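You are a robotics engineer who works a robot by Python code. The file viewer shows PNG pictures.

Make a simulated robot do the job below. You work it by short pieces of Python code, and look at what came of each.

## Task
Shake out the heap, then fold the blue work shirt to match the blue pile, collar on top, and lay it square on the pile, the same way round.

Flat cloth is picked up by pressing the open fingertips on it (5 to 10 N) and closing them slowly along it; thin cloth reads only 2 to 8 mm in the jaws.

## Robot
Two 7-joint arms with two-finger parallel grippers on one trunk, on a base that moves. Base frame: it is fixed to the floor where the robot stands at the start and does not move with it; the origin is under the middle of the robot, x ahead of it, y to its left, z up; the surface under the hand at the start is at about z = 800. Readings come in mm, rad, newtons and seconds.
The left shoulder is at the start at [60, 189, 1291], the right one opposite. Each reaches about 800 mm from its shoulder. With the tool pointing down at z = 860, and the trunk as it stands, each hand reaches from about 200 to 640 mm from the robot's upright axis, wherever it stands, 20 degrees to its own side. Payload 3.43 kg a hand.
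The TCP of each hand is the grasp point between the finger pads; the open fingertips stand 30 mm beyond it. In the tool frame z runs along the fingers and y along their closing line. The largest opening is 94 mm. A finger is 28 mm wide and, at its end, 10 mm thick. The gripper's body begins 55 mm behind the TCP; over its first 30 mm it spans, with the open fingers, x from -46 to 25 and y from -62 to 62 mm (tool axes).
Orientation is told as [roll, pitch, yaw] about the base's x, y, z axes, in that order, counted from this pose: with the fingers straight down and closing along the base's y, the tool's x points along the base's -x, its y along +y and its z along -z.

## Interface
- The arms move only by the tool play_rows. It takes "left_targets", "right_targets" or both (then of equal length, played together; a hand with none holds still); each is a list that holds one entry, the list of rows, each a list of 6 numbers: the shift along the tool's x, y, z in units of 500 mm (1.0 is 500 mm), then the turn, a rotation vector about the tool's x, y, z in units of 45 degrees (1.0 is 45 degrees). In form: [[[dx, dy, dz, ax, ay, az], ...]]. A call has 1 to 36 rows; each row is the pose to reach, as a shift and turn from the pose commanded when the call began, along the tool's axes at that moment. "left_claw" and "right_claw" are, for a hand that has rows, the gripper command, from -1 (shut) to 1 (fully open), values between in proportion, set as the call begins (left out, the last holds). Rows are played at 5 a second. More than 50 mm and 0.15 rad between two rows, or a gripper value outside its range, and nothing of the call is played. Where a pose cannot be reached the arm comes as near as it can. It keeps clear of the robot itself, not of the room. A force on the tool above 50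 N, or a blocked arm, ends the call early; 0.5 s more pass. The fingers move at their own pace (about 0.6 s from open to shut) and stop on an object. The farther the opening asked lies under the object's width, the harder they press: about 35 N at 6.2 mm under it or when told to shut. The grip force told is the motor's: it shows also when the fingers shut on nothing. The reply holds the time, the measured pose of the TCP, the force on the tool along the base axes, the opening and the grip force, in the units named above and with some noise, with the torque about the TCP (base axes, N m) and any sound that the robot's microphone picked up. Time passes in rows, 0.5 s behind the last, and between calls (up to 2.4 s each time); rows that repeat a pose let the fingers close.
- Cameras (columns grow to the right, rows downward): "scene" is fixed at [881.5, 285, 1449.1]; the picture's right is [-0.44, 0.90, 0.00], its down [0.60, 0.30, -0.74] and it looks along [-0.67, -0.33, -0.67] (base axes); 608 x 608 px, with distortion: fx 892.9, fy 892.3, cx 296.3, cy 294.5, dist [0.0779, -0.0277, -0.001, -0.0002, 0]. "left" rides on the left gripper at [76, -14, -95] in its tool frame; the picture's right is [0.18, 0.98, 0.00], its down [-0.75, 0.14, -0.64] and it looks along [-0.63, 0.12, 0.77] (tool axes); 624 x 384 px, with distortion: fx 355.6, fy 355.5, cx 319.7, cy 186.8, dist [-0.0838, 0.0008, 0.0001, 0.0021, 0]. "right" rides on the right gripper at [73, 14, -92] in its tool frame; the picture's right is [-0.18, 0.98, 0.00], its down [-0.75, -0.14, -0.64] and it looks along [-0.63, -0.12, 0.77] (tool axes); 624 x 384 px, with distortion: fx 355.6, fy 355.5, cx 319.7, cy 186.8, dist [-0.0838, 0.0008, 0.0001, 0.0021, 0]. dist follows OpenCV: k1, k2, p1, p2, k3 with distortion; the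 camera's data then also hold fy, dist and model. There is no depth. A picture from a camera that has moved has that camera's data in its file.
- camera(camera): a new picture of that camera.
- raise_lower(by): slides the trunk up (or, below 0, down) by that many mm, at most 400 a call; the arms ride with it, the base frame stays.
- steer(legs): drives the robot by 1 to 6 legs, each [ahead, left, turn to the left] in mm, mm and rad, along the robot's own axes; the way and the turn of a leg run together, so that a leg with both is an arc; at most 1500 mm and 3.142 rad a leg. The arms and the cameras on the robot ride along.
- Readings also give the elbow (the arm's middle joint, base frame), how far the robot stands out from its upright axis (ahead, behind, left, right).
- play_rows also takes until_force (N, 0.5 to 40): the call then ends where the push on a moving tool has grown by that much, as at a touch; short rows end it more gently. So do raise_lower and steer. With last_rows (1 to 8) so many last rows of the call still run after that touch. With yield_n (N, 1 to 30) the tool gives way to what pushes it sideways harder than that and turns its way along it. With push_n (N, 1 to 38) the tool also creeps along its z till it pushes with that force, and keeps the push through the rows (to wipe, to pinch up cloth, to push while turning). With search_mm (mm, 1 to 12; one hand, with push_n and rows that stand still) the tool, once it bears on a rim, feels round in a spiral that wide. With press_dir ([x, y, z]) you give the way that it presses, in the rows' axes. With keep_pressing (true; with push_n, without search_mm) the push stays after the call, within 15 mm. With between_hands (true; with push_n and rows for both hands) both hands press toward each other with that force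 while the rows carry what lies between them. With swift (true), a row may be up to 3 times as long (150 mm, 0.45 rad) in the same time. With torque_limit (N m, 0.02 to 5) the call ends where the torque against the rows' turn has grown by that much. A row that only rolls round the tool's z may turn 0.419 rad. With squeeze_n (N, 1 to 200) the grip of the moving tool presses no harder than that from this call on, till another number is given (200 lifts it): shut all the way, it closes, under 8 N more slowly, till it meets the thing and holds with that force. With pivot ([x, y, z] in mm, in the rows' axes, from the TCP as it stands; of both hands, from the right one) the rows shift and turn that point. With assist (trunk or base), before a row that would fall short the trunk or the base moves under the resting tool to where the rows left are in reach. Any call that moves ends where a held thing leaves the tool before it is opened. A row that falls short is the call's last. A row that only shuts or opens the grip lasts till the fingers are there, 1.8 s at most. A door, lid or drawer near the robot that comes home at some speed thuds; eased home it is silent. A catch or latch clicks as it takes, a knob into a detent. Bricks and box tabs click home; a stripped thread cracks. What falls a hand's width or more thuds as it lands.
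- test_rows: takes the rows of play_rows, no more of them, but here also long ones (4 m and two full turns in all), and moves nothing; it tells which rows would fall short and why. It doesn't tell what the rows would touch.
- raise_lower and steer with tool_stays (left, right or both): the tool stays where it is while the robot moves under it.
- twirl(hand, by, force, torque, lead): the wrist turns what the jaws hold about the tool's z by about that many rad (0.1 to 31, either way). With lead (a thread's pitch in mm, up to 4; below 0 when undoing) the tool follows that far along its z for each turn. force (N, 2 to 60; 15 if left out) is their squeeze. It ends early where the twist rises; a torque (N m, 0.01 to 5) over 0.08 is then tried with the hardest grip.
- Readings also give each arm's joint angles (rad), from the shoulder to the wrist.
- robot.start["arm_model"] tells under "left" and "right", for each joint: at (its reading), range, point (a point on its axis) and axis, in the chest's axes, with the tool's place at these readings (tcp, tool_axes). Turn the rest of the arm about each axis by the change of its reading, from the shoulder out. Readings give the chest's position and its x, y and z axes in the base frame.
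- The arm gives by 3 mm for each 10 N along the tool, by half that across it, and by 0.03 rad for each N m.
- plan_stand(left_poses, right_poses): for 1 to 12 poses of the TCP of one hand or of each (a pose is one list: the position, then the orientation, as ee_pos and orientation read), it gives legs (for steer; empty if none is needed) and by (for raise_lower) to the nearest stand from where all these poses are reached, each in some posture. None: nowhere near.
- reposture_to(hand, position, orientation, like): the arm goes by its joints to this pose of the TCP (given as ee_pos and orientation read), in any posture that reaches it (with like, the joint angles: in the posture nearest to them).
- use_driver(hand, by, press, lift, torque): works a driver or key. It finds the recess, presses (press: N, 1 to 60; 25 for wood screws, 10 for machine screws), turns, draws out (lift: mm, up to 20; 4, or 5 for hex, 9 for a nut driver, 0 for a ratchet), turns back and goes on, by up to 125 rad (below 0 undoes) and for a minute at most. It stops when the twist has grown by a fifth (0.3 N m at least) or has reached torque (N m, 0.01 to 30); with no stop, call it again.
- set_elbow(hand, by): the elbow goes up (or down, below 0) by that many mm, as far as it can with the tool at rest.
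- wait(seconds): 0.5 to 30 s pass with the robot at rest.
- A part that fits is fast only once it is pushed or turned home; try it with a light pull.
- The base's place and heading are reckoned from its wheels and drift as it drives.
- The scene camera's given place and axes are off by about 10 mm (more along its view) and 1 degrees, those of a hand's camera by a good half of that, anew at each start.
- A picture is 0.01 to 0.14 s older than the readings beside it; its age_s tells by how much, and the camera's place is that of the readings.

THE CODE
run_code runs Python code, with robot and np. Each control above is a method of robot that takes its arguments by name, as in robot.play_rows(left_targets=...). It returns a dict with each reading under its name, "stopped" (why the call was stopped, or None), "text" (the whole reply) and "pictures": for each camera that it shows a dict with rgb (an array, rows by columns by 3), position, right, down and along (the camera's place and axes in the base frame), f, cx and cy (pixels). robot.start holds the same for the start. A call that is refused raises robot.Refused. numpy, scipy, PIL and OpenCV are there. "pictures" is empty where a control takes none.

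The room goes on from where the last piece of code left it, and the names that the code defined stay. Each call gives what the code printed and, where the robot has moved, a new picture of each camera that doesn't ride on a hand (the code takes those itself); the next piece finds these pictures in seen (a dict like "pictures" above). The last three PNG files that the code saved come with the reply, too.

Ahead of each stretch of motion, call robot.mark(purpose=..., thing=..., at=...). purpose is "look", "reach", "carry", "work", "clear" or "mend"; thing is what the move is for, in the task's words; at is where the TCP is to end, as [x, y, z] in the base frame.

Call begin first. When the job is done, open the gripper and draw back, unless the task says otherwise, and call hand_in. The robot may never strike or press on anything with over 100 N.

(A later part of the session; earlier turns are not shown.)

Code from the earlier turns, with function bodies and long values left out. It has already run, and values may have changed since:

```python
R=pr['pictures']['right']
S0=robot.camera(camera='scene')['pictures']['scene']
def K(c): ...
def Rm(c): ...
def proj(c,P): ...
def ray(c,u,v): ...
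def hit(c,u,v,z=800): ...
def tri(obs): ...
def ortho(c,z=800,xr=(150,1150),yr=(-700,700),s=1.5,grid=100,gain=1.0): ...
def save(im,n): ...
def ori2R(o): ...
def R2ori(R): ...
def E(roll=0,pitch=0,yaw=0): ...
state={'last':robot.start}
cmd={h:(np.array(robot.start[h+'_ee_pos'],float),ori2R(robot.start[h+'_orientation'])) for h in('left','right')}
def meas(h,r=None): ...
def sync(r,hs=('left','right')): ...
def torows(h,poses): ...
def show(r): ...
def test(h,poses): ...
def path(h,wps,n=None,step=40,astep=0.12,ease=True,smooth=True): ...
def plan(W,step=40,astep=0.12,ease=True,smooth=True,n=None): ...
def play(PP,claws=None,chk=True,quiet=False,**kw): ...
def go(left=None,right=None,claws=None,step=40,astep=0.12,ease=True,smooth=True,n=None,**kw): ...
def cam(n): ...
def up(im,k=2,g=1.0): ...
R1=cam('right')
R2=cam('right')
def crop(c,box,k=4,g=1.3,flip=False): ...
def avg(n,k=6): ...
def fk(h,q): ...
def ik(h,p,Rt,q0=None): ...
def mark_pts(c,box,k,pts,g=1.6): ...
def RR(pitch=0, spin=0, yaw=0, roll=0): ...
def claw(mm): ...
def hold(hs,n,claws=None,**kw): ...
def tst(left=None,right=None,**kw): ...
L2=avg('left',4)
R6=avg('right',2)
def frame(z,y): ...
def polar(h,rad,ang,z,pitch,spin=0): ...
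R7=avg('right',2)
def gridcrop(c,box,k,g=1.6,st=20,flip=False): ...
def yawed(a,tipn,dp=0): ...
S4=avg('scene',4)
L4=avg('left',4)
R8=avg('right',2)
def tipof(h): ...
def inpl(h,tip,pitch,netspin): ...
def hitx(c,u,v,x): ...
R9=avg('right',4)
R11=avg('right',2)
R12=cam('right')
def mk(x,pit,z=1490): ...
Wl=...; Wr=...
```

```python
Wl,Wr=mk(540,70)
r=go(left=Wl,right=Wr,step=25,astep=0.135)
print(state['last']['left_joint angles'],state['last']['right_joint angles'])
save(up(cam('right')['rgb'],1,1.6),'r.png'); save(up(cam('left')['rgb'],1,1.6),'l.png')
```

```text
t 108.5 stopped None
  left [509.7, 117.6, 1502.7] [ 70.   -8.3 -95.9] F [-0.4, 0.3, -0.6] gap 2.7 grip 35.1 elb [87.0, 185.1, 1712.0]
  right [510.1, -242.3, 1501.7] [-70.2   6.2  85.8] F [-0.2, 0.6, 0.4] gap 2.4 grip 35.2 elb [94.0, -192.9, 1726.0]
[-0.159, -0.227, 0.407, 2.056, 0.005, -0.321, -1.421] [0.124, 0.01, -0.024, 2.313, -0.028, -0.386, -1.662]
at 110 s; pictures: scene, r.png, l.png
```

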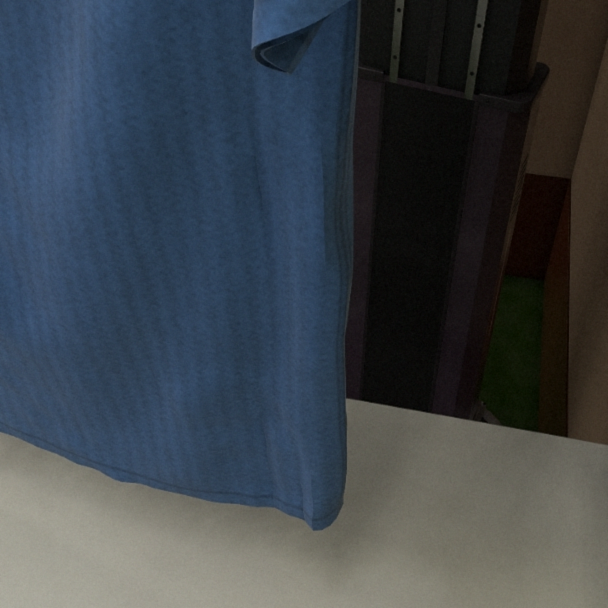

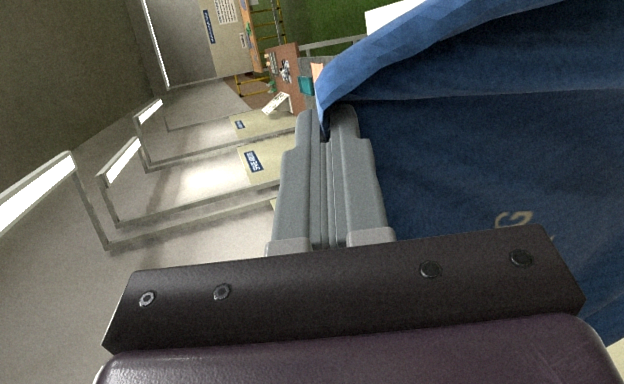

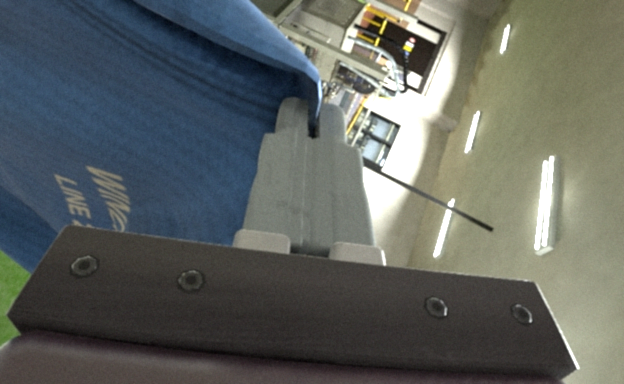

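```python
robot.mark(purpose='work',thing='blue work shirt (shake out)',at=list(cmd['left'][0]))
offs=[(10,45),(25,80),(10,-15),(-10,-15),(10,55),(25,80),(10,-15),(0,-10),(0,0),(0,0)]
PP={h:[(cmd[h][0]+np.array([dx,0,dz]),cmd[h][1]) for i,(dx,dz) in enumerate(offs)] for h in('left','right')}
r=play(PP,swift=True)
S9=cam('scene')
for uv in[(320,528),(130,482),(0,432),(345,400),(355,100)]: print(uv,hitx(S9,*uv,535).round())
save(np.hstack([ortho(R6,0,(-800,2800),(-2400,600),6,grid=200,gain=1.8),ortho(R9,0,(-800,2800),(-2400,600),6,grid=200,gain=1.8)]),'a.png')
save(np.hstack([ortho(R,0,(-800,2800),(-2400,600),6,grid=200,gain=1.8),ortho(R2,0,(-800,2800),(-2400,600),6,grid=200,gain=1.8)]),'b.png')
save(np.hstack([ortho(S0,0,(-1200,800),(-1600,600),4,grid=200,gain=2),ortho(R9,800,(-1200,800),(-1600,600),4,grid=200,gain=1.5)]),'c.png')
```

```text
t 114.7 stopped None
  left [509.9, 117.8, 1502.2] [ 69.9  -8.3 -95.9] F [-0.3, -0.1, -0.4] gap 2.7 grip 35.2 elb [91.9, 183.9, 1721.0]
  right [509.4, -242.8, 1501.1] [-70.    6.2  85.8] F [-0.4, 0.2, 0.4] gap 2.4 grip 34.9 elb [93.0, -192.7, 1726.1]
(320, 528) [535. 135. 875.]
(130, 482) [535. -41. 826.]
(0, 432) [ 535. -180.  818.]
(345, 400) [ 535.  149. 1025.]
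(355, 100) [ 535.  146. 1236.]
at 116 s; pictures: scene, a.png, b.png, c.png
```

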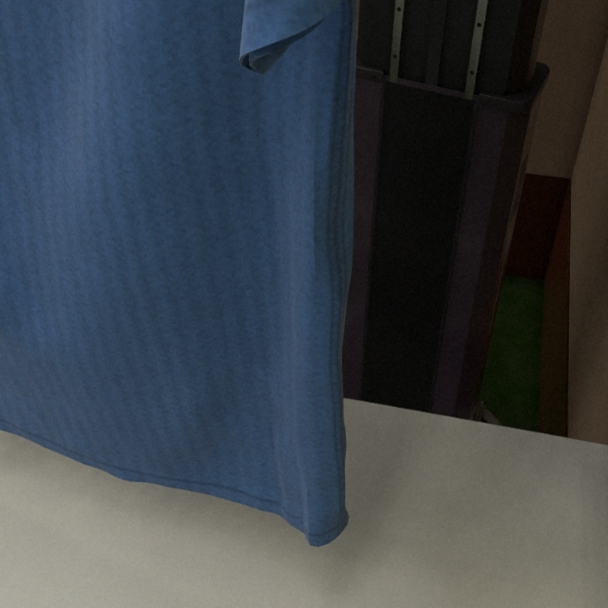

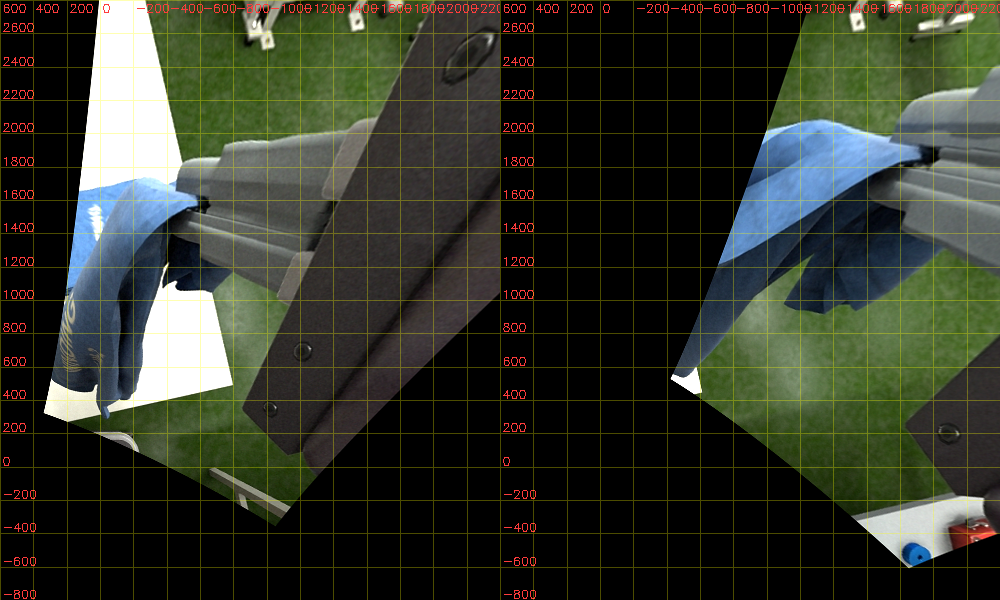

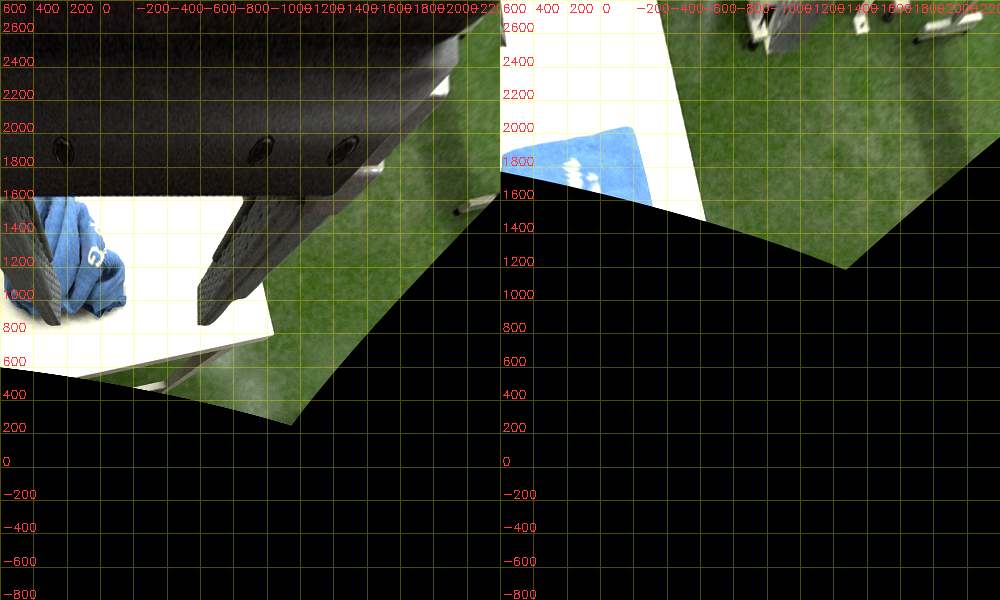

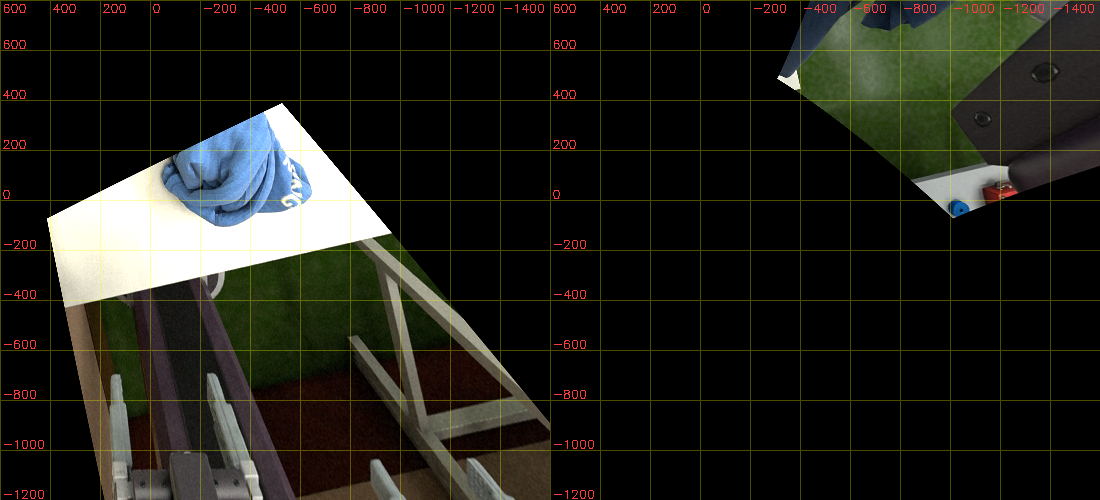

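```python
save(gridcrop(R1,(230,70,450,230),5,1.6,flip=True),'a.png'); save(gridcrop(L2,(150,145,310,260),6,1.3,flip=True),'b.png'); save(gridcrop(R2,(260,0,480,90),5,1.3,flip=True),'c.png')
```

```text
at 116 s; pictures: a.png, b.png, c.png
```

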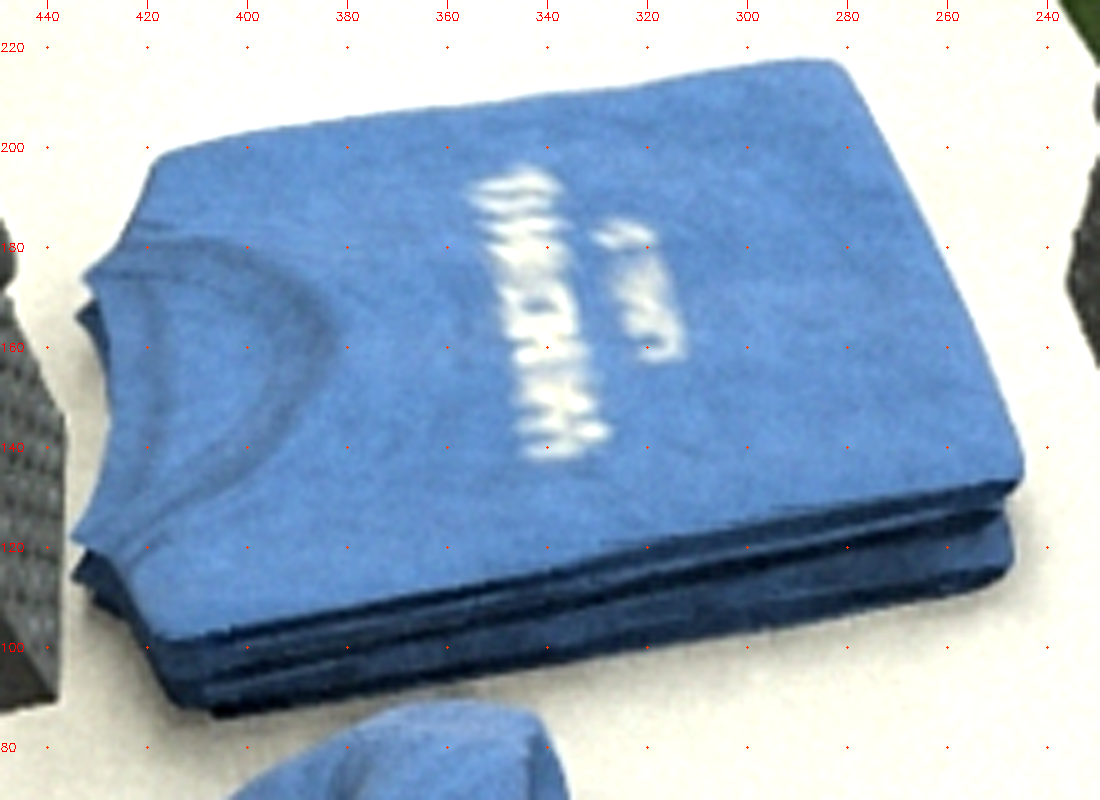

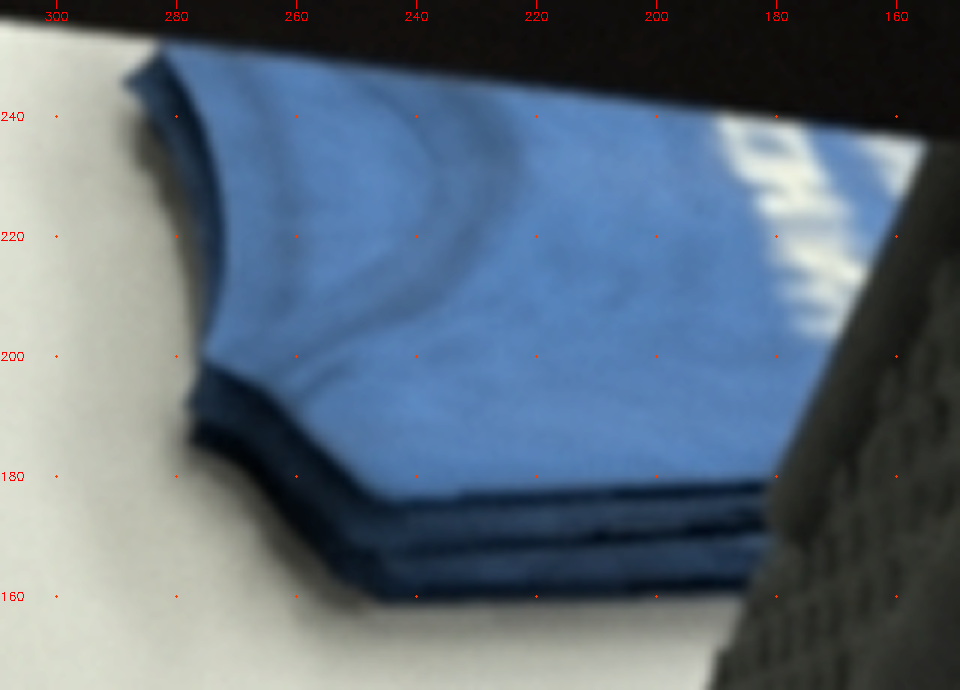

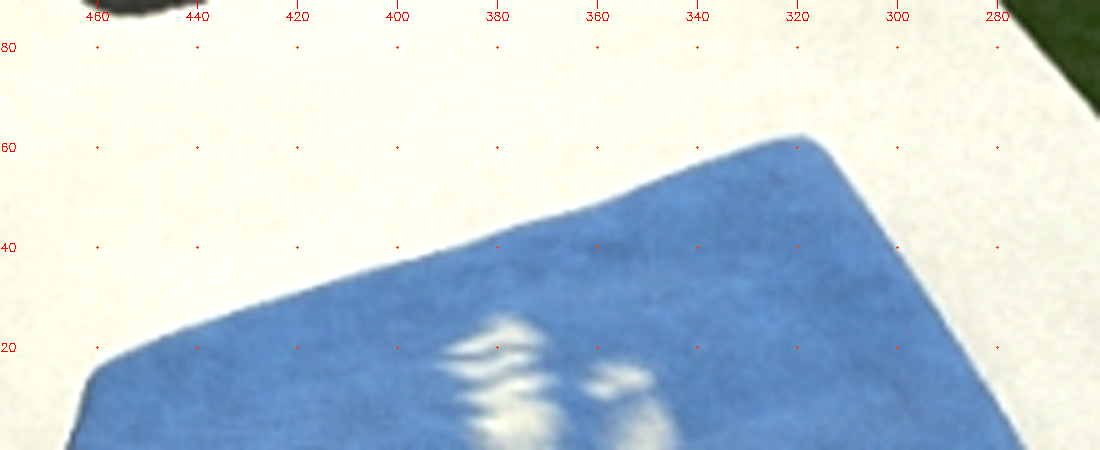

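```python
for n,o in dict(ct=[(R1,434,122),(L2,276,200)],nl=[(R1,416,102),(L2,245,176)],neck=[(R1,382,163),(L2,221,231)],W=[(R1,338,137.5),(L2,173,203.5)],bot=[(R1,406,86.5),(L2,245,159)],fr=[(R1,282,217),(R2,317,62)]).items():
    p,e=tri(o); print(n,p.round(),np.round(e,1))
def fl(X,Y): return ((1247-X)/2,(767-Y)/2)
Ec=[hit(R,106.5,133),hit(R1,*fl(736,254)),hit(R1,*fl(1045,765)),hit(R2,*fl(533,410)),hit(R2,*fl(843,765)),hit(R6,157.5,247)]
print(np.round(Ec))
print('wall side',hit(R1,*fl(190,453)).round(),hit(R1,*fl(92,765)).round(),hit(R2,*fl(205,483)).round())
O=np.array([437,-384,0.]); th=np.radians(12.3); U=np.array([np.cos(th),np.sin(th),0]); V=np.array([-np.sin(th),np.cos(th),0])
def uv(p): p=np.asarray(p)-O; return np.array([p@U,p@V,p[2]]).round()
print([uv(e) for e in Ec],uv(hit(R1,*fl(190,453))),uv(hit(R2,*fl(205,483))))
for n,(u,v) in dict(nr=(244,134),fr=(280,218),fl=(418,198),nl=(417,101),ct1=(434,122),ct2=(433,174),back=(427,150),neck=(382,163),W=(338,137.5),G=(345,196)).items(): print(n,uv(hit(R1,u,v,838)))
```

```text
ct [782. 184. 816.] [0. 0.]
nl [718. 129. 843.] [1.9 1.9]
neck [856.  93. 844.] [3.5 3.5]
W [805.   5. 835.] [0.7 0.7]
bot [718. 122. 795.] [1.5 1.5]
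fr [1165. -121.  743.] [0.5 0.5]
[[ 435. -382.  800.]
 [1278. -201.  800.]
 [ 570. -358.  800.]
 [1904.  -66.  800.]
 [ 863. -301.  800.]
 [ 451. -390.  800.]]
wall side [883. 429. 800.] [554. 361. 800.] [1771.  610.  800.]
[array([ -1.,   2., 800.]), array([860.,   0., 800.]), array([135.,  -3., 800.]), array([1501.,   -2.,  800.]), array([433.,  -9., 800.]), array([ 12.,  -9., 800.])] [609. 699. 800.] [1515.  687.  800.]
nr [395. 137. 838.]
fr [651. 134. 838.]
fl [648. 450. 838.]
nl [388. 445. 838.]
ct1 [439. 476. 838.]
ct2 [576. 480. 838.]
back [505. 465. 838.]
neck [522. 377. 838.]
W [440. 302. 838.]
G [606. 292. 838.]
at 116 s; pictures: none, as the robot has not moved
```

```python
S2b=S4
save(gridcrop(S4,(280,0,608,440),2.5,3.0),'a.png')
for x in (-100,-50,0,50,100,150):
    print(x,hitx(S4,384,80,x).round(),hitx(S4,474,98,x).round(),hitx(S4,362,398,x).round(),hitx(S4,432,412,x).round())
save(np.vstack([up(R['rgb'][:130,100:450],3,2.5),up(R6['rgb'][60:200,0:350],3,2.0)]),'b.png')
```

```text
-100 [-100.  -71.  883.] [-100.   48.  886.] [-100.  -69.  270.] [-100.   57.  298.]
-50 [-50. -53. 911.] [-50.  60. 915.] [-50. -51. 330.] [-50.  68. 356.]
0 [  0. -35. 940.] [  0.  72. 943.] [  0. -33. 390.] [  0.  80. 415.]
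50 [ 50. -17. 969.] [ 50.  84. 972.] [ 50. -15. 450.] [ 50.  92. 474.]
100 [100.   1. 998.] [ 100.   96. 1001.] [100.   3. 510.] [100. 103. 532.]
150 [ 150.   19. 1027.] [ 150.  108. 1029.] [150.  21. 570.] [150. 115. 591.]
at 116 s; pictures: a.png, b.png
```

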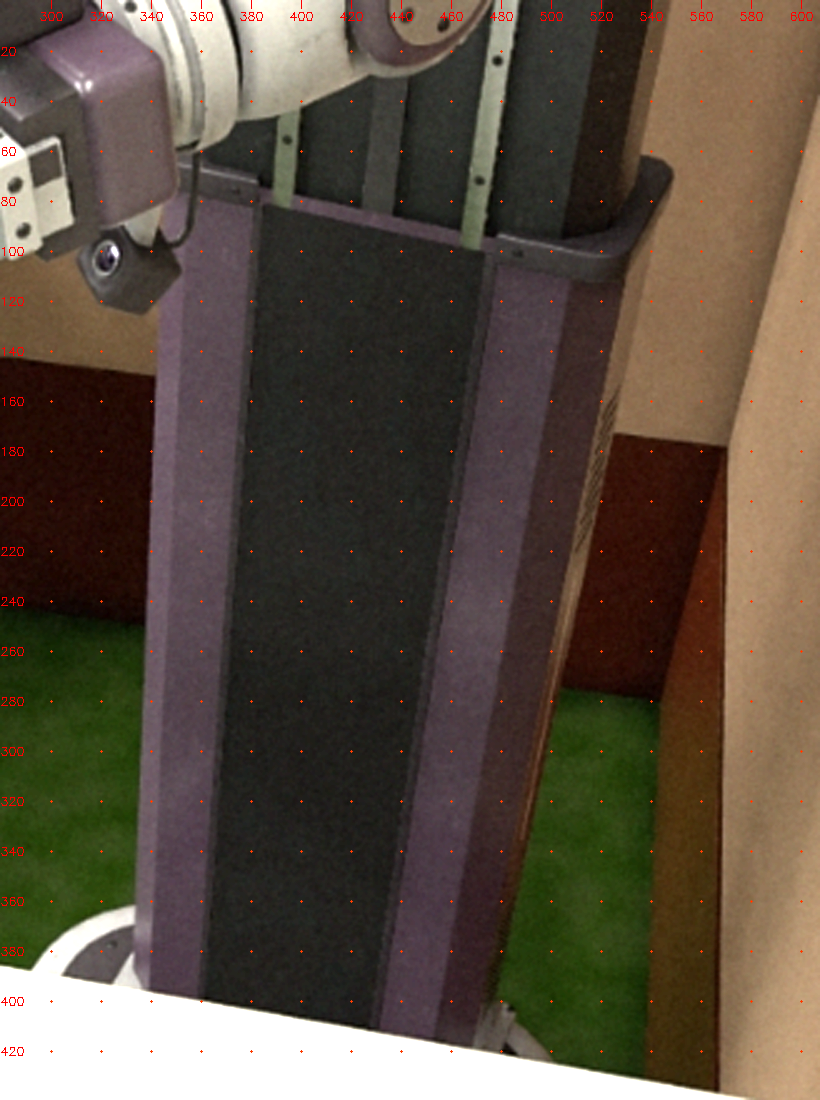

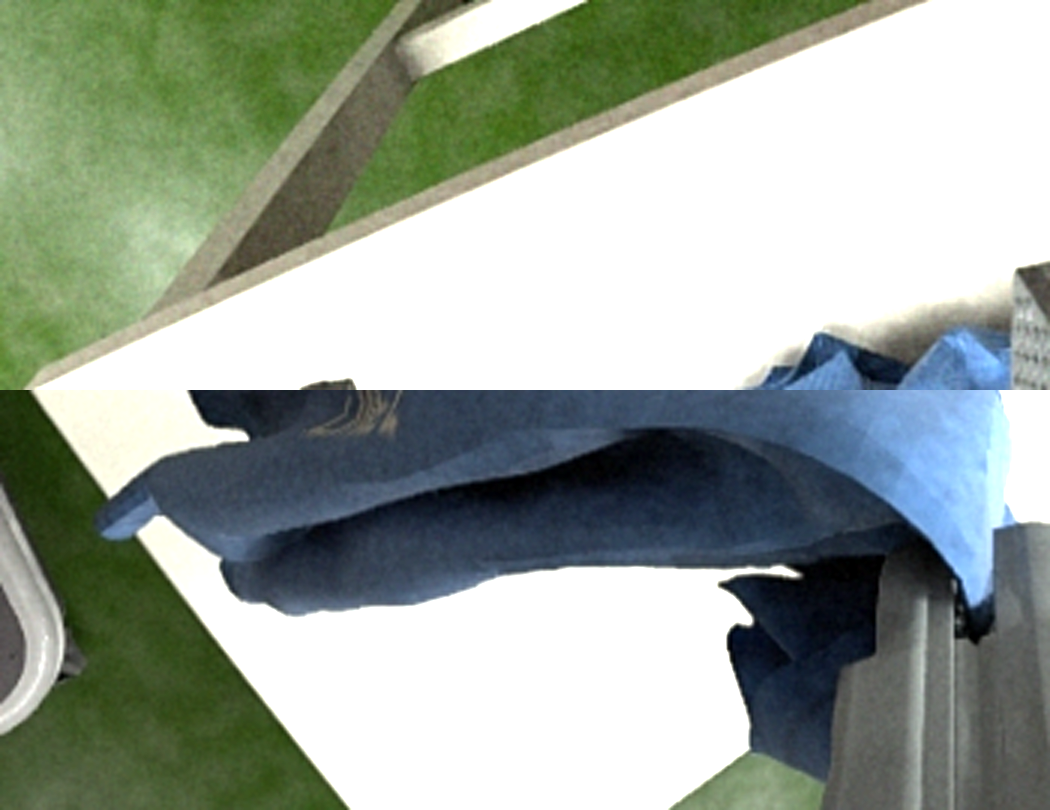

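```python
save(gridcrop(R6,(0,60,180,384),3.2,2.6),'a.png'); save(gridcrop(R9,(0,280,160,384),6,1.8),'b.png'); save(gridcrop(S4 if False else avg('scene',1) if False else S0,(0,0,220,380),2.8,2.8),'c.png')
```

```text
at 116 s; pictures: a.png, b.png, c.png
```

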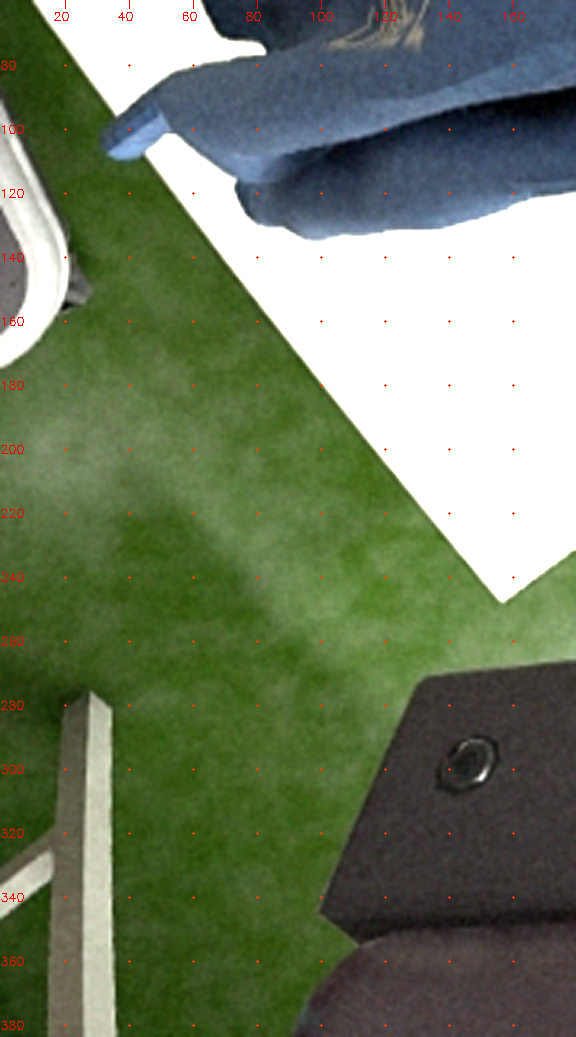

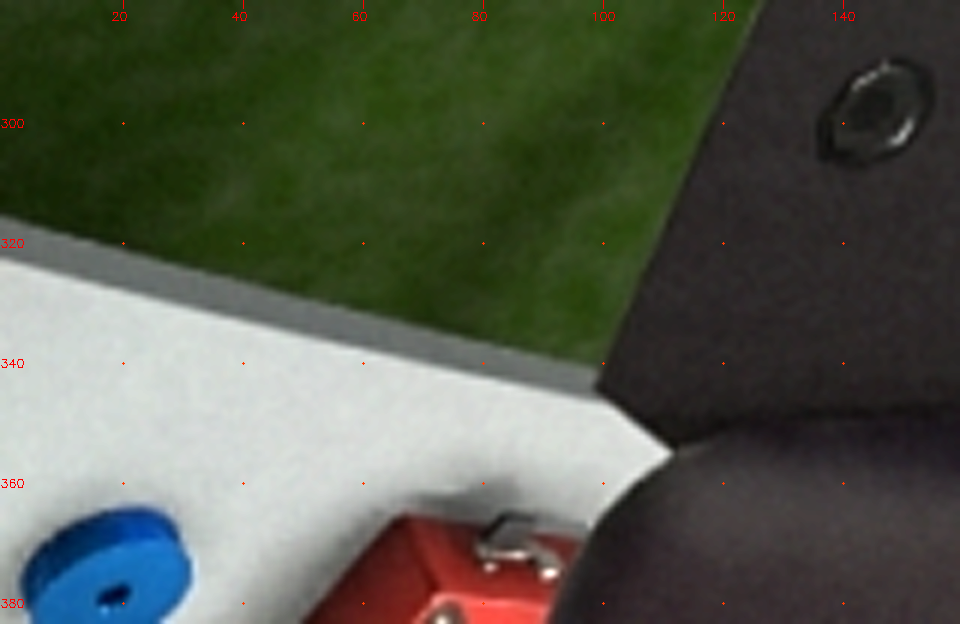

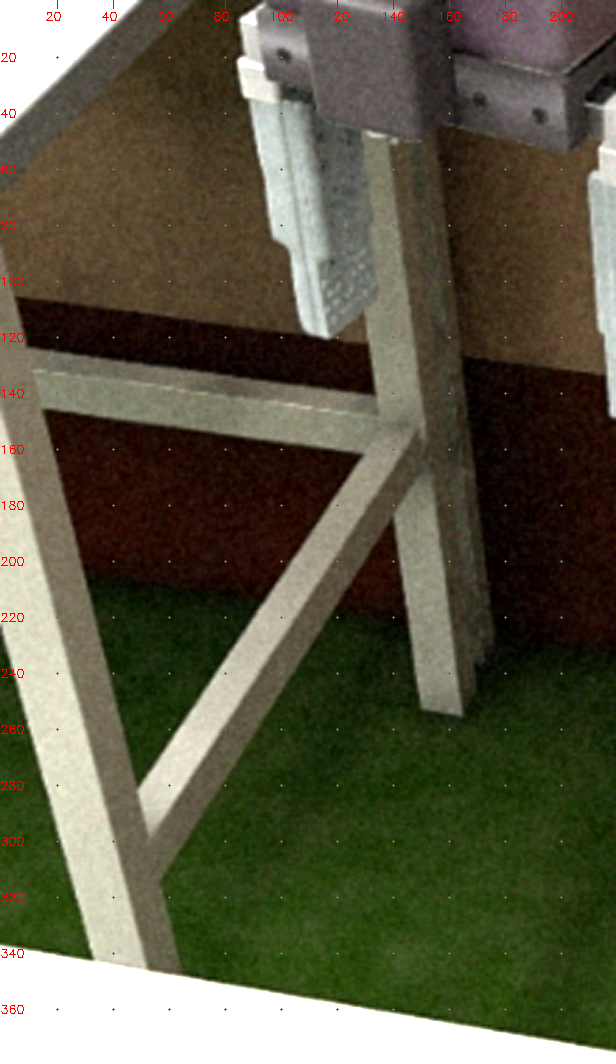

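```python
print('leg foot corner',hit(R6,27.5,275,0).round(),hit(R6,34,281,0).round(),hit(R6,20,281,0).round(), uv(hit(R6,27.5,275,0)))
print('back leg foot',hit(S0,165,255,0).round(),uv(hit(S0,165,255,0)))
for z in (700,750,800,850,900):
    print(z,'front edge',uv(hit(R9,0,323,z)),uv(hit(R9,100,347,z)),'side edge',uv(hit(S0,0,48,z)),uv(hit(S0,50,0,z)))
for z in (0,100,200,250,300):
    print(z,'base',[hit(R6,*p,z)[:2].round() for p in [(0,88),(10,108),(20,133),(21,145),(15,163),(0,175),(28,151)]], [hit(S0,*p,z)[:2].round() for p in [(295,386),(310,370),(333,362),(500,424),(483,404)]])
# our table's near-right leg from picture R
for z in (0,200,400,600,750):
    print(z,[uv(hit(R,100+X/3,Y/3,z)) for X,Y in [(408,0),(150,315),(210,290),(330,232),(415,82)]])
print(uv([0,0,0]))
```

```text
leg foot corner [ -11. -648.    0.] [  -3. -684.    0.] [ -47. -658.    0.] [-494. -162.    0.]
back leg foot [-548. -788.    0.] [-1048.  -185.     0.]
700 front edge [-527. -457.  700.] [-522. -812.  700.] side edge [-736. -304.  700.] [-940. -304.  700.]
750 front edge [-495. -420.  750.] [-490. -756.  750.] side edge [-648. -246.  750.] [-839. -247.  750.]
800 front edge [-462. -384.  800.] [-457. -699.  800.] side edge [-561. -189.  800.] [-737. -189.  800.]
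850 front edge [-429. -348.  850.] [-424. -642.  850.] side edge [-473. -131.  850.] [-636. -131.  850.]
900 front edge [-396. -311.  900.] [-392. -585.  900.] side edge [-385.  -74.  900.] [-535.  -74.  900.]
0 base [array([217.,  57.]), array([219., -19.]), array([ 213., -114.]), array([ 198., -157.]), array([ 152., -212.]), array([  87., -234.]), array([ 210., -186.])] [array([-292., -294.]), array([-349., -285.]), array([-394., -249.]), array([-386.,  135.]), array([-423.,   87.])]
100 base [array([228.,  56.]), array([230., -16.]), array([ 224., -105.]), array([ 210., -145.]), array([ 167., -197.]), array([ 106., -218.]), array([ 222., -173.])] [array([-211., -254.]), array([-264., -246.]), array([-306., -213.]), array([-298.,  145.]), array([-333.,  101.])]
200 base [array([239.,  55.]), array([241., -12.]), array([236., -96.]), array([ 222., -133.]), array([ 182., -182.]), array([ 125., -201.]), array([ 233., -159.])] [array([-130., -214.]), array([-179., -206.]), array([-218., -176.]), array([-211.,  155.]), array([-243.,  114.])]
250 base [array([244.,  54.]), array([246., -11.]), array([241., -91.]), array([ 228., -127.]), array([ 189., -174.]), array([ 134., -193.]), array([ 239., -152.])] [array([ -90., -194.]), array([-137., -187.]), array([-174., -157.]), array([-167.,  161.]), array([-198.,  121.])]
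300 base [array([250.,  53.]), array([252.,  -9.]), array([247., -87.]), array([ 235., -121.]), array([ 197., -167.]), array([ 144., -185.]), array([ 245., -145.])] [array([ -49., -174.]), array([ -94., -167.]), array([-130., -139.]), array([-123.,  166.]), array([-153.,  128.])]
0 [array([ 8., 10.,  0.]), array([ 189., -467.,    0.]), array([ 193., -376.,    0.]), array([ 190., -200.,    0.]), array([ 83., -24.,   0.])]
200 [array([-10.,  66., 200.]), array([ 140., -330.,  200.]), array([ 142., -255.,  200.]), array([ 140., -109.,  200.]), array([ 52.,  38., 200.])]
400 [array([-29., 122., 400.]), array([  90., -193.,  400.]), array([  92., -133.,  400.]), array([ 91., -17., 400.]), array([ 20.,  99., 400.])]
600 [array([-48., 178., 600.]), array([ 40., -56., 600.]), array([ 42., -12., 600.]), array([ 41.,  74., 600.]), array([-12., 161., 600.])]
750 [array([-62., 220., 750.]), array([  3.,  46., 750.]), array([  5.,  79., 750.]), array([  4., 143., 750.]), array([-35., 207., 750.])]
[-345.  468.    0.]
at 116 s; pictures: none, as the robot has not moved
```

```python
def rpose():
    x,y,h=state['last']['robot x, y, heading']; p=np.array([x,y,0])-O; return np.array([p@U,p@V,h-th])
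def leg(a,b):
    d=np.array(b[:2])-a[:2]; c,s=np.cos(a[2]),np.sin(a[2]); dl=np.array([c*d[0]+s*d[1],-s*d[0]+c*d[1]]); t=b[2]-a[2]
    if abs(t)<1e-4: return [float(dl[0]),float(dl[1]),0.0]
    M=np.array([[np.sin(t),-(1-np.cos(t))],[1-np.cos(t),np.sin(t)]])/t; w=np.linalg.solve(M,dl); return [float(w[0]),float(w[1]),float(t)]
def legs(ps):
    a=rpose(); out=[]
    for p in ps:
        b=np.array([p[0],p[1],np.radians(p[2])]); out.append(leg(a,b)); a=b
    return out
def sweep(lg):
    a=rpose().copy(); out=[a.copy()]
    for w in lg:
        for i in range(40):
            a[2]+=w[2]/80; c,s=np.cos(a[2]),np.sin(a[2]); a[:2]+=np.array([c*w[0]-s*w[1],s*w[0]+c*w[1]])/40; a[2]+=w[2]/80; out.append(a.copy())
    return np.array(out)
def rr(x0,x1,hw,r):
    P=[]
    for cx,cy,a0 in((x1-r,hw-r,0),(x0+r,hw-r,90),(x0+r,-hw+r,180),(x1-r,-hw+r,270)):
        P+=[(cx+r*np.cos(np.radians(a0+k)),cy+r*np.sin(np.radians(a0+k))) for k in range(0,91,15)]
    P=np.array(P); return np.vstack([np.linspace(P[i],P[(i+1)%len(P)],8) for i in range(len(P))])
def boxd(P,b): return np.hypot(np.maximum(0,np.maximum(b[0]-P[:,0],P[:,0]-b[1])),np.maximum(0,np.maximum(b[2]-P[:,1],P[:,1]-b[3]))).min()
def clear(lg):
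    parts={'base':(rr(-235,250,200,90),{'ourleg':(25,85,25,700),'greyleg':(-1100,-490,-2000,-160),'wall':(-2000,2000,715,800),'farleg':(1415,1475,25,700)}),
           'col':(rr(-235,-40,120,20),{'ourtop':(0,1500,0,700),'greytop':(-1100,-440,-2000,-140),'wall':(-2000,2000,715,800)}),
           'sh':(rr(-100,140,265,60),{'wall':(-2000,2000,715,800)})}
    res={}
    for a in sweep(lg):
        c,s=np.cos(a[2]),np.sin(a[2])
        for n,(P,obs) in parts.items():
            Q=P@np.array([[c,s],[-s,c]])+a[:2]
            for m,b in obs.items(): res[n+'/'+m]=min(res.get(n+'/'+m,1e9),round(boxd(Q,b)))
    return res
print(rpose())
route=[(-350,370,-16),(-325,190,-70),(-140,-320,-70),(280,-520,0),(1075,-430,90)]
lg=legs(route); print(np.round(lg,2)); print(clear(lg)); print(sweep(lg)[::10].round(1))
```

```text
[-3.43951634e+02  4.65865832e+02 -2.19675498e-01]
[[ 1.7810e+01 -9.4410e+01 -6.0000e-02]
 [ 1.4640e+02 -1.1895e+02 -9.4000e-01]
 [ 5.4252e+02 -5.9000e-01  0.0000e+00]
 [ 4.8858e+02  8.2080e+01  1.2200e+00]
 [ 6.9508e+02 -5.5371e+02  1.5700e+00]]
{'base/ourleg': 59, 'base/greyleg': 74, 'base/wall': 20, 'base/farleg': 285, 'col/ourtop': 121, 'col/greytop': 100, 'col/wall': 85, 'sh/wall': 0}
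[[-3.4400e+02  4.6590e+02 -2.0000e-01]
 [-3.4490e+02  4.4190e+02 -2.0000e-01]
 [-3.4630e+02  4.1790e+02 -2.0000e-01]
 [-3.4800e+02  3.9390e+02 -3.0000e-01]
 [-3.5000e+02  3.7000e+02 -3.0000e-01]
 [-3.2780e+02  3.2850e+02 -5.0000e-01]
 [-3.1590e+02  2.8300e+02 -8.0000e-01]
 [-3.1490e+02  2.3600e+02 -1.0000e+00]
 [-3.2500e+02  1.9000e+02 -1.2000e+00]
 [-2.7870e+02  6.2500e+01 -1.2000e+00]
 [-2.3250e+02 -6.5000e+01 -1.2000e+00]
 [-1.8620e+02 -1.9250e+02 -1.2000e+00]
 [-1.4000e+02 -3.2000e+02 -1.2000e+00]
 [-6.3600e+01 -4.1680e+02 -9.0000e-01]
 [ 3.8500e+01 -4.8620e+02 -6.0000e-01]
 [ 1.5660e+02 -5.2170e+02 -3.0000e-01]
 [ 2.8000e+02 -5.2000e+02  0.0000e+00]
 [ 4.7620e+02 -6.2120e+02  4.0000e-01]
 [ 6.9620e+02 -6.3970e+02  8.0000e-01]
 [ 9.0650e+02 -5.7250e+02  1.2000e+00]
 [ 1.0751e+03 -4.3000e+02  1.6000e+00]]
at 116 s; pictures: none, as the robot has not moved
```

```python
route=[(-350,370,-12.6),(-330,190,-70)]
lg=legs(route)
robot.mark(purpose='carry',thing='blue work shirt (to the free part of the table)',at=list(O+1075*U+650*V+[0,0,1450]))
r=robot.steer(legs=lg); sync(r); show(r); print(r['robot x, y, heading'],rpose(),np.degrees(rpose()[2]),r['stands out'],r['chest position'])
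save(up(cam('right')['rgb'],1,1.6),'r.png'); save(up(cam('left')['rgb'],1,1.6),'l.png')
```

```text
t 120.6 stopped None
  left [443.1, -633.7, 1502.1] [  70.    -8.3 -153.8] F [0.1, 0.3, -0.5] gap 2.7 grip 34.8 elb [276.9, -245.0, 1721.0]
  right [137.3, -824.6, 1501.5] [-70.    6.3  27.8] F [-0.2, 0.3, 0.0] gap 2.4 grip 34.8 elb [-42.1, -445.9, 1726.0]
[74.3, -266.5, -1.011] [-329.34335946  192.0689761    -1.2256755 ] -70.22603308772622 [540.0, 260.0, 260.0, 330.0] [73.7, -265.4, 1409.2]
at 123 s; pictures: scene, r.png, l.png
```

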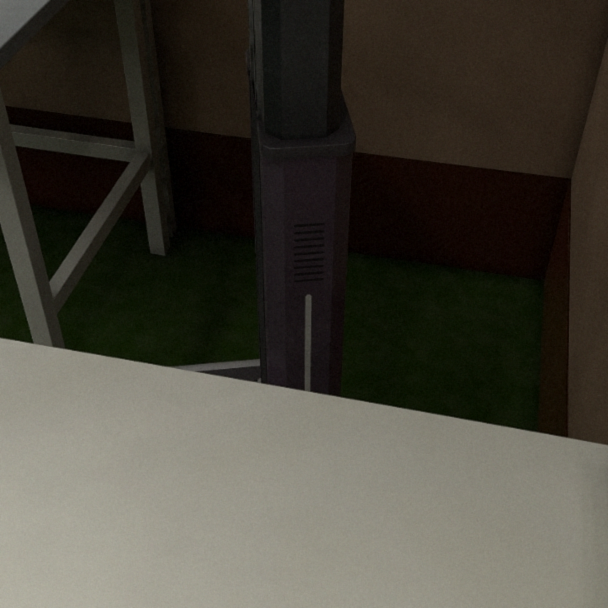

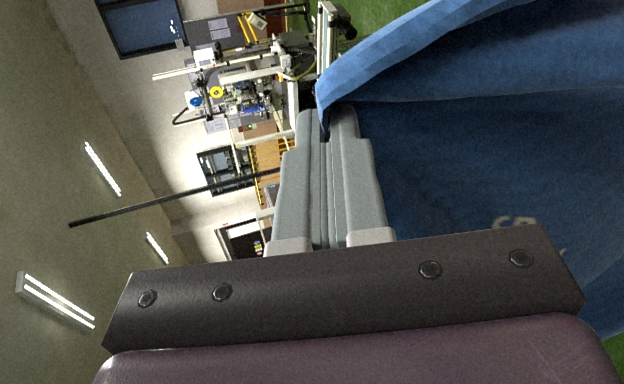

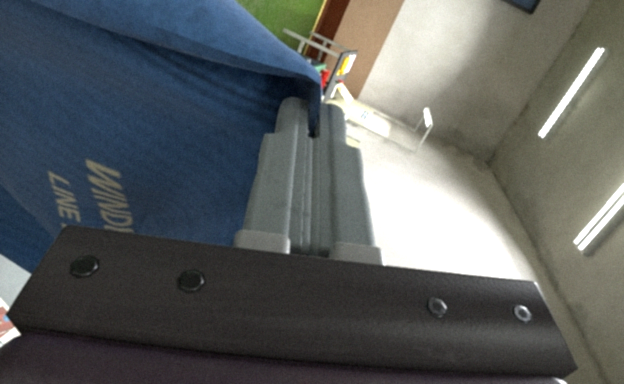

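```python
Rc=cam('right'); p,e=tri([(L4,*fl(700,432)),(Rc,70,225)]); print('pole top',uv(p),e)
route=[(-140,-320,-70),(280,-520,0),(700,-560,35),(1075,-480,90)]
lg=legs(route); print(np.round(lg,2),clear(lg))
if uv(p)[0]>1900 or uv(p)[1]<-1500:
    r=robot.steer(legs=lg); sync(r); show(r); print(r['robot x, y, heading'],rpose(),np.degrees(rpose()[2]),r['stands out'],r['chest position'])
    RA=avg('right',2); LA=avg('left',2)
    save(up(RA['rgb'],2,1.4),'r.png'); save(up(LA['rgb'],2,1.4),'l.png')
```

```text
pole top [ 3295. -3507.  3714.] [7.925564466146731, 7.925564466146398]
[[ 545.94    3.86    0.  ]
 [ 488.58   82.08    1.22]
 [ 394.64 -167.03    0.61]
 [ 253.75 -307.35    0.96]] {'base/ourleg': 74, 'base/greyleg': 72, 'base/wall': 260, 'base/farleg': 325, 'col/ourtop': 121, 'col/greytop': 99, 'col/wall': 267, 'sh/wall': 356}
t 133.9 stopped None
  left [1365.4, -137.4, 1501.8] [69.8 -8.1  5.8] F [-0.2, -0.1, -0.7] gap 2.7 grip 35.0 elb [1382.9, -563.9, 1721.0]
  right [1718.5, -65.7, 1500.6] [ -69.9    6.1 -172.6] F [0.0, -0.2, 0.1] gap 2.4 grip 35.2 elb [1752.1, -486.9, 1726.9]
[1584.7, -613.2, 1.771] [1072.52864125 -468.43381999    1.5563245 ] 89.17082551766879 [550.0, 260.0, 270.0, 340.0] [1583.2, -610.4, 1409.4]
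at 137 s; pictures: scene, r.png, l.png
```

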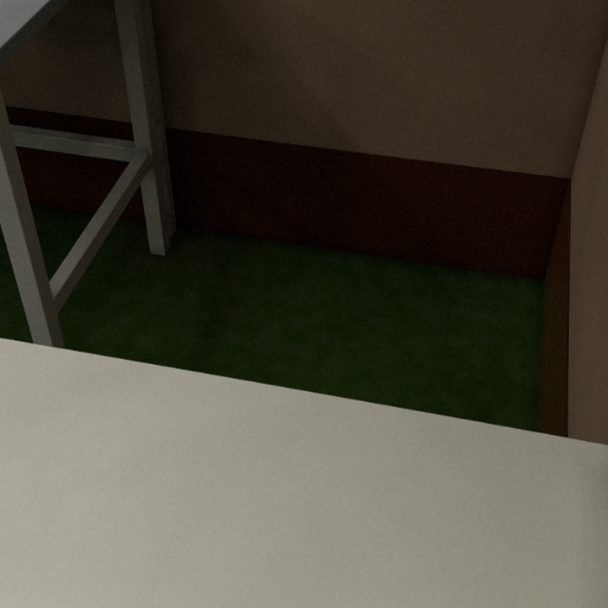

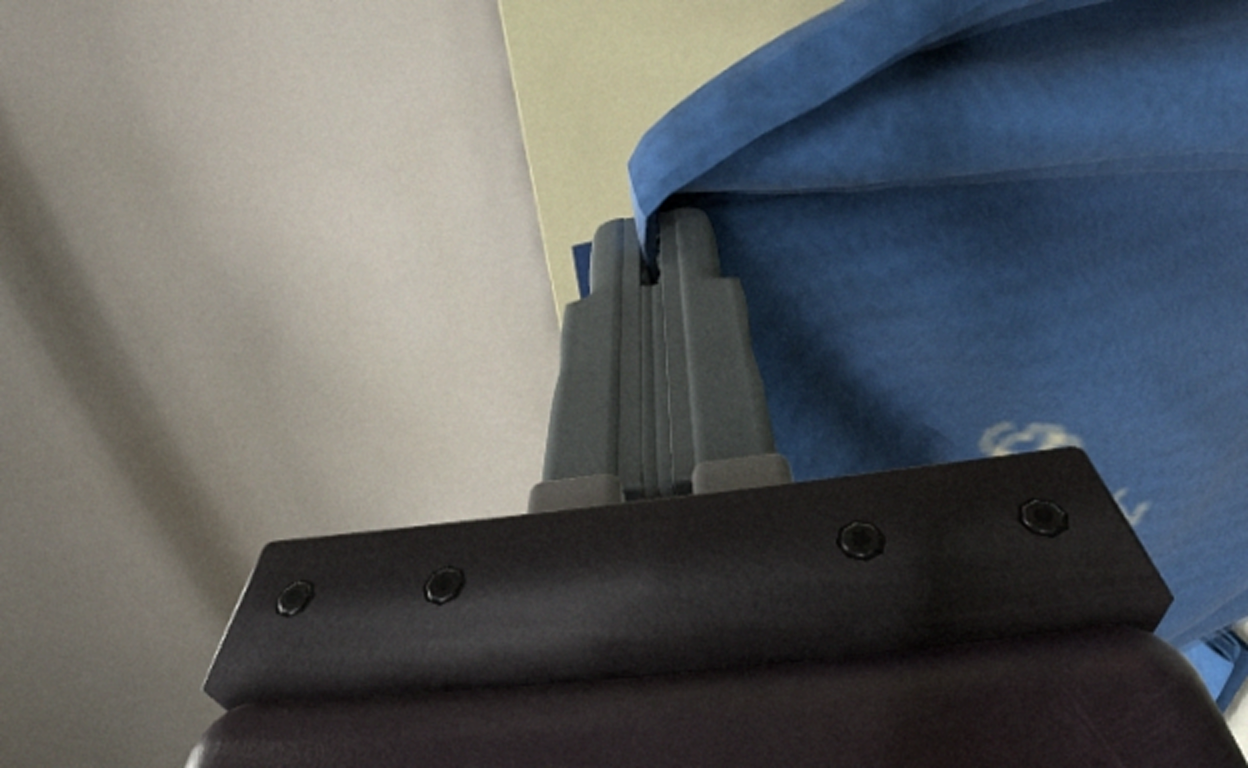

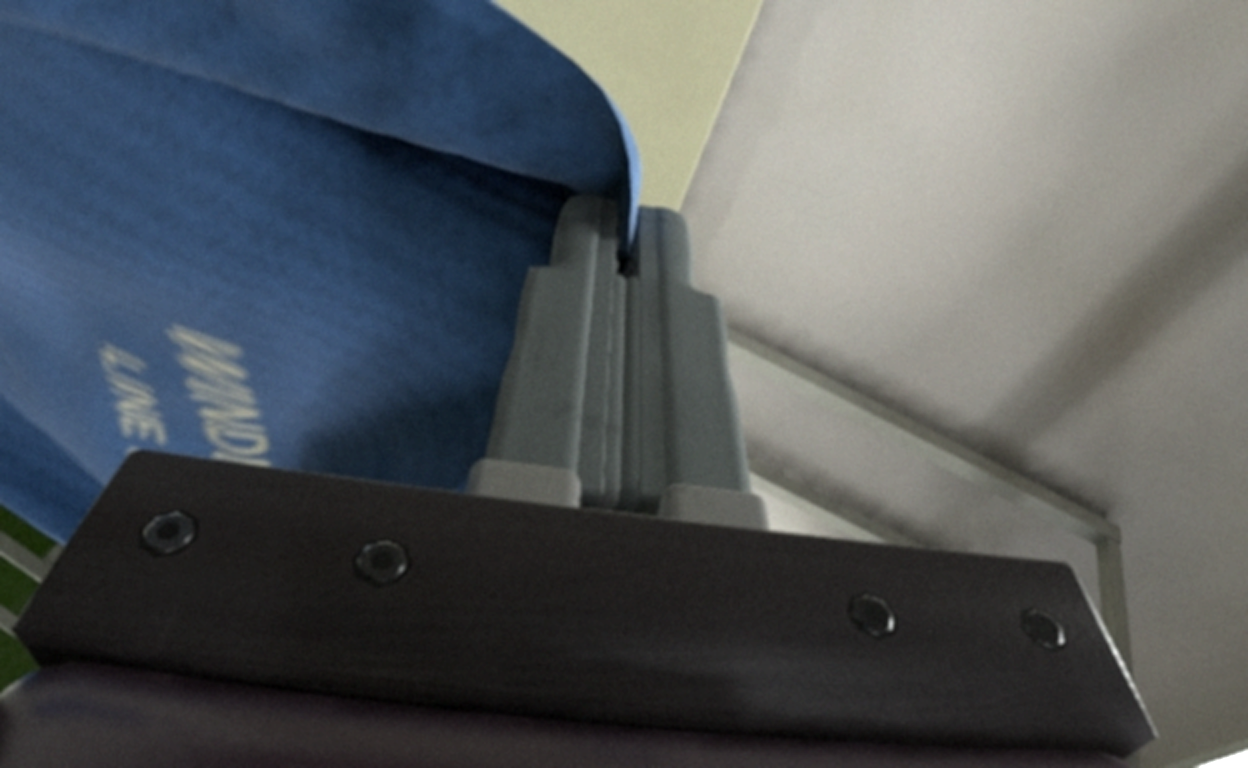

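```python
sg={}
for n,o in dict(topright=[(R11,156*1.0-9,70.5),(R12,*fl(1214,527)),(R8,385,141)],).items(): pass
save(gridcrop(R11,(125,30,290,90),6,1.2,st=10),'a.png'); save(gridcrop(R8,(365,110,530,175),6,1.2,st=10),'b.png')
save(np.hstack([gridcrop(RA,(260,100,320,180),6,1.4,st=10),gridcrop(RA,(564,295,624,375),6,1.4,st=10)]),'c.png')
```

```text
at 137 s; pictures: a.png, b.png, c.png
```

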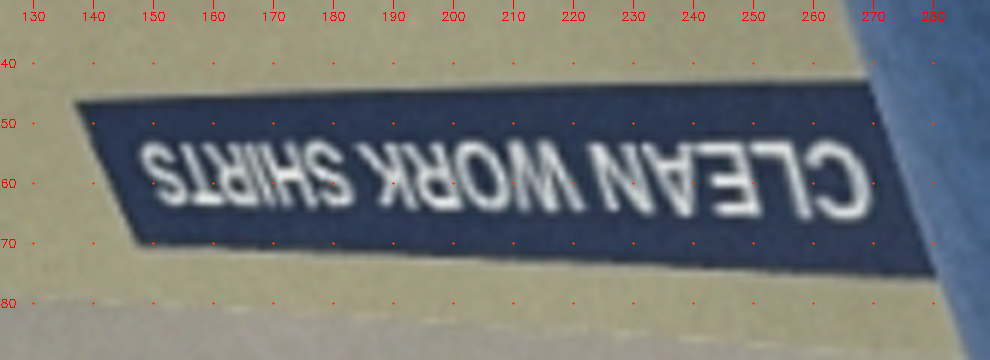

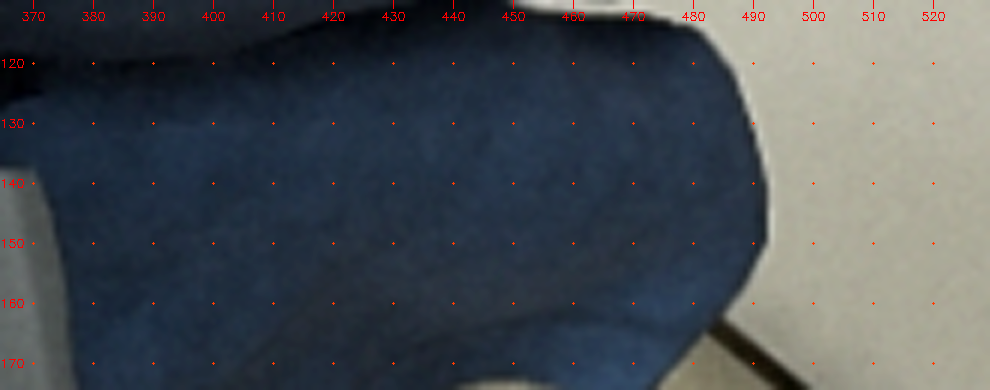

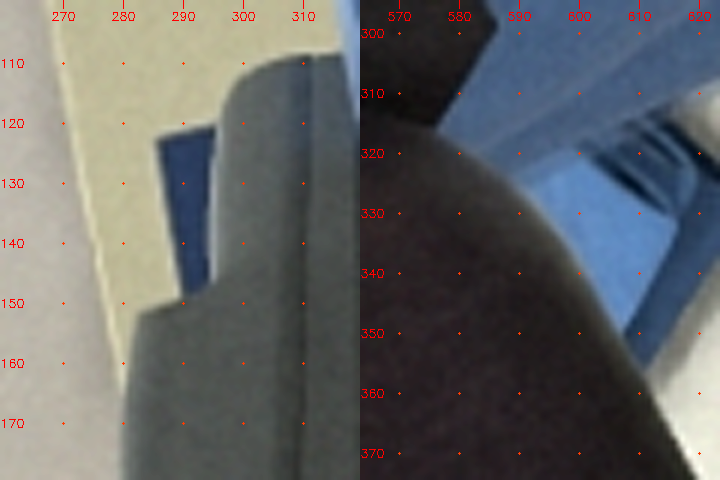

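```python
p,e=tri([(R11,147.5,70.5),(R7,377,163),(R8,216,167)]); print(uv(p),e)
sign=p
print(proj(RA,sign),'seen 285.5,123')
pc=O+651*U+134*V+[0,0,838]; print(proj(RA,pc),'seen 617,331', uv(hit(RA,617,331,838)), uv(hit(RA,607,351,838)),uv(hit(RA,601,320,838)))
d=ray(RA,285.5,123); c=RA['position']; t=((sign-c)@V)/(d@V); print(uv(c+t*d),uv(c))
```

```text
[ 564.  541. 1382.] [141.81178835126696, 95.05313246194977, 136.4383477907001]
[[331.88831019 313.65975924]] seen 285.5,123
[[627.00066368 337.33472445]] seen 617,331 [645. 157. 838.] [572. 153. 838.] [638. 197. 838.]
[1134.  541. 1415.] [1382.  -61. 1528.]
at 137 s; pictures: none, as the robot has not moved
```

```python
p,e=tri([(R11,147.5,70.5),(R7,377,163),(R8,112,42)]); print(uv(p),e)
for c_,u_,v_ in [(R11,147.5,70.5),(R7,377,163),(R8,112,42),(RA,285.5,123)]:
    d=ray(c_,u_,v_); c=c_['position']; t=(712-(c-O)@V)/(d@V); print(uv(c+t*d),uv(c))
```

```text
[1043.  723. 1372.] [6.737627391008413, 5.195279471150089, 3.0142701974604758]
[1011.  712. 1364.] [  55.  154. 1120.]
[1031.  712. 1373.] [  69.  249. 1571.]
[1027.  712. 1379.] [ 131.  194. 1630.]
[1063.  712. 1383.] [1382.  -61. 1528.]
at 137 s; pictures: none, as the robot has not moved
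```

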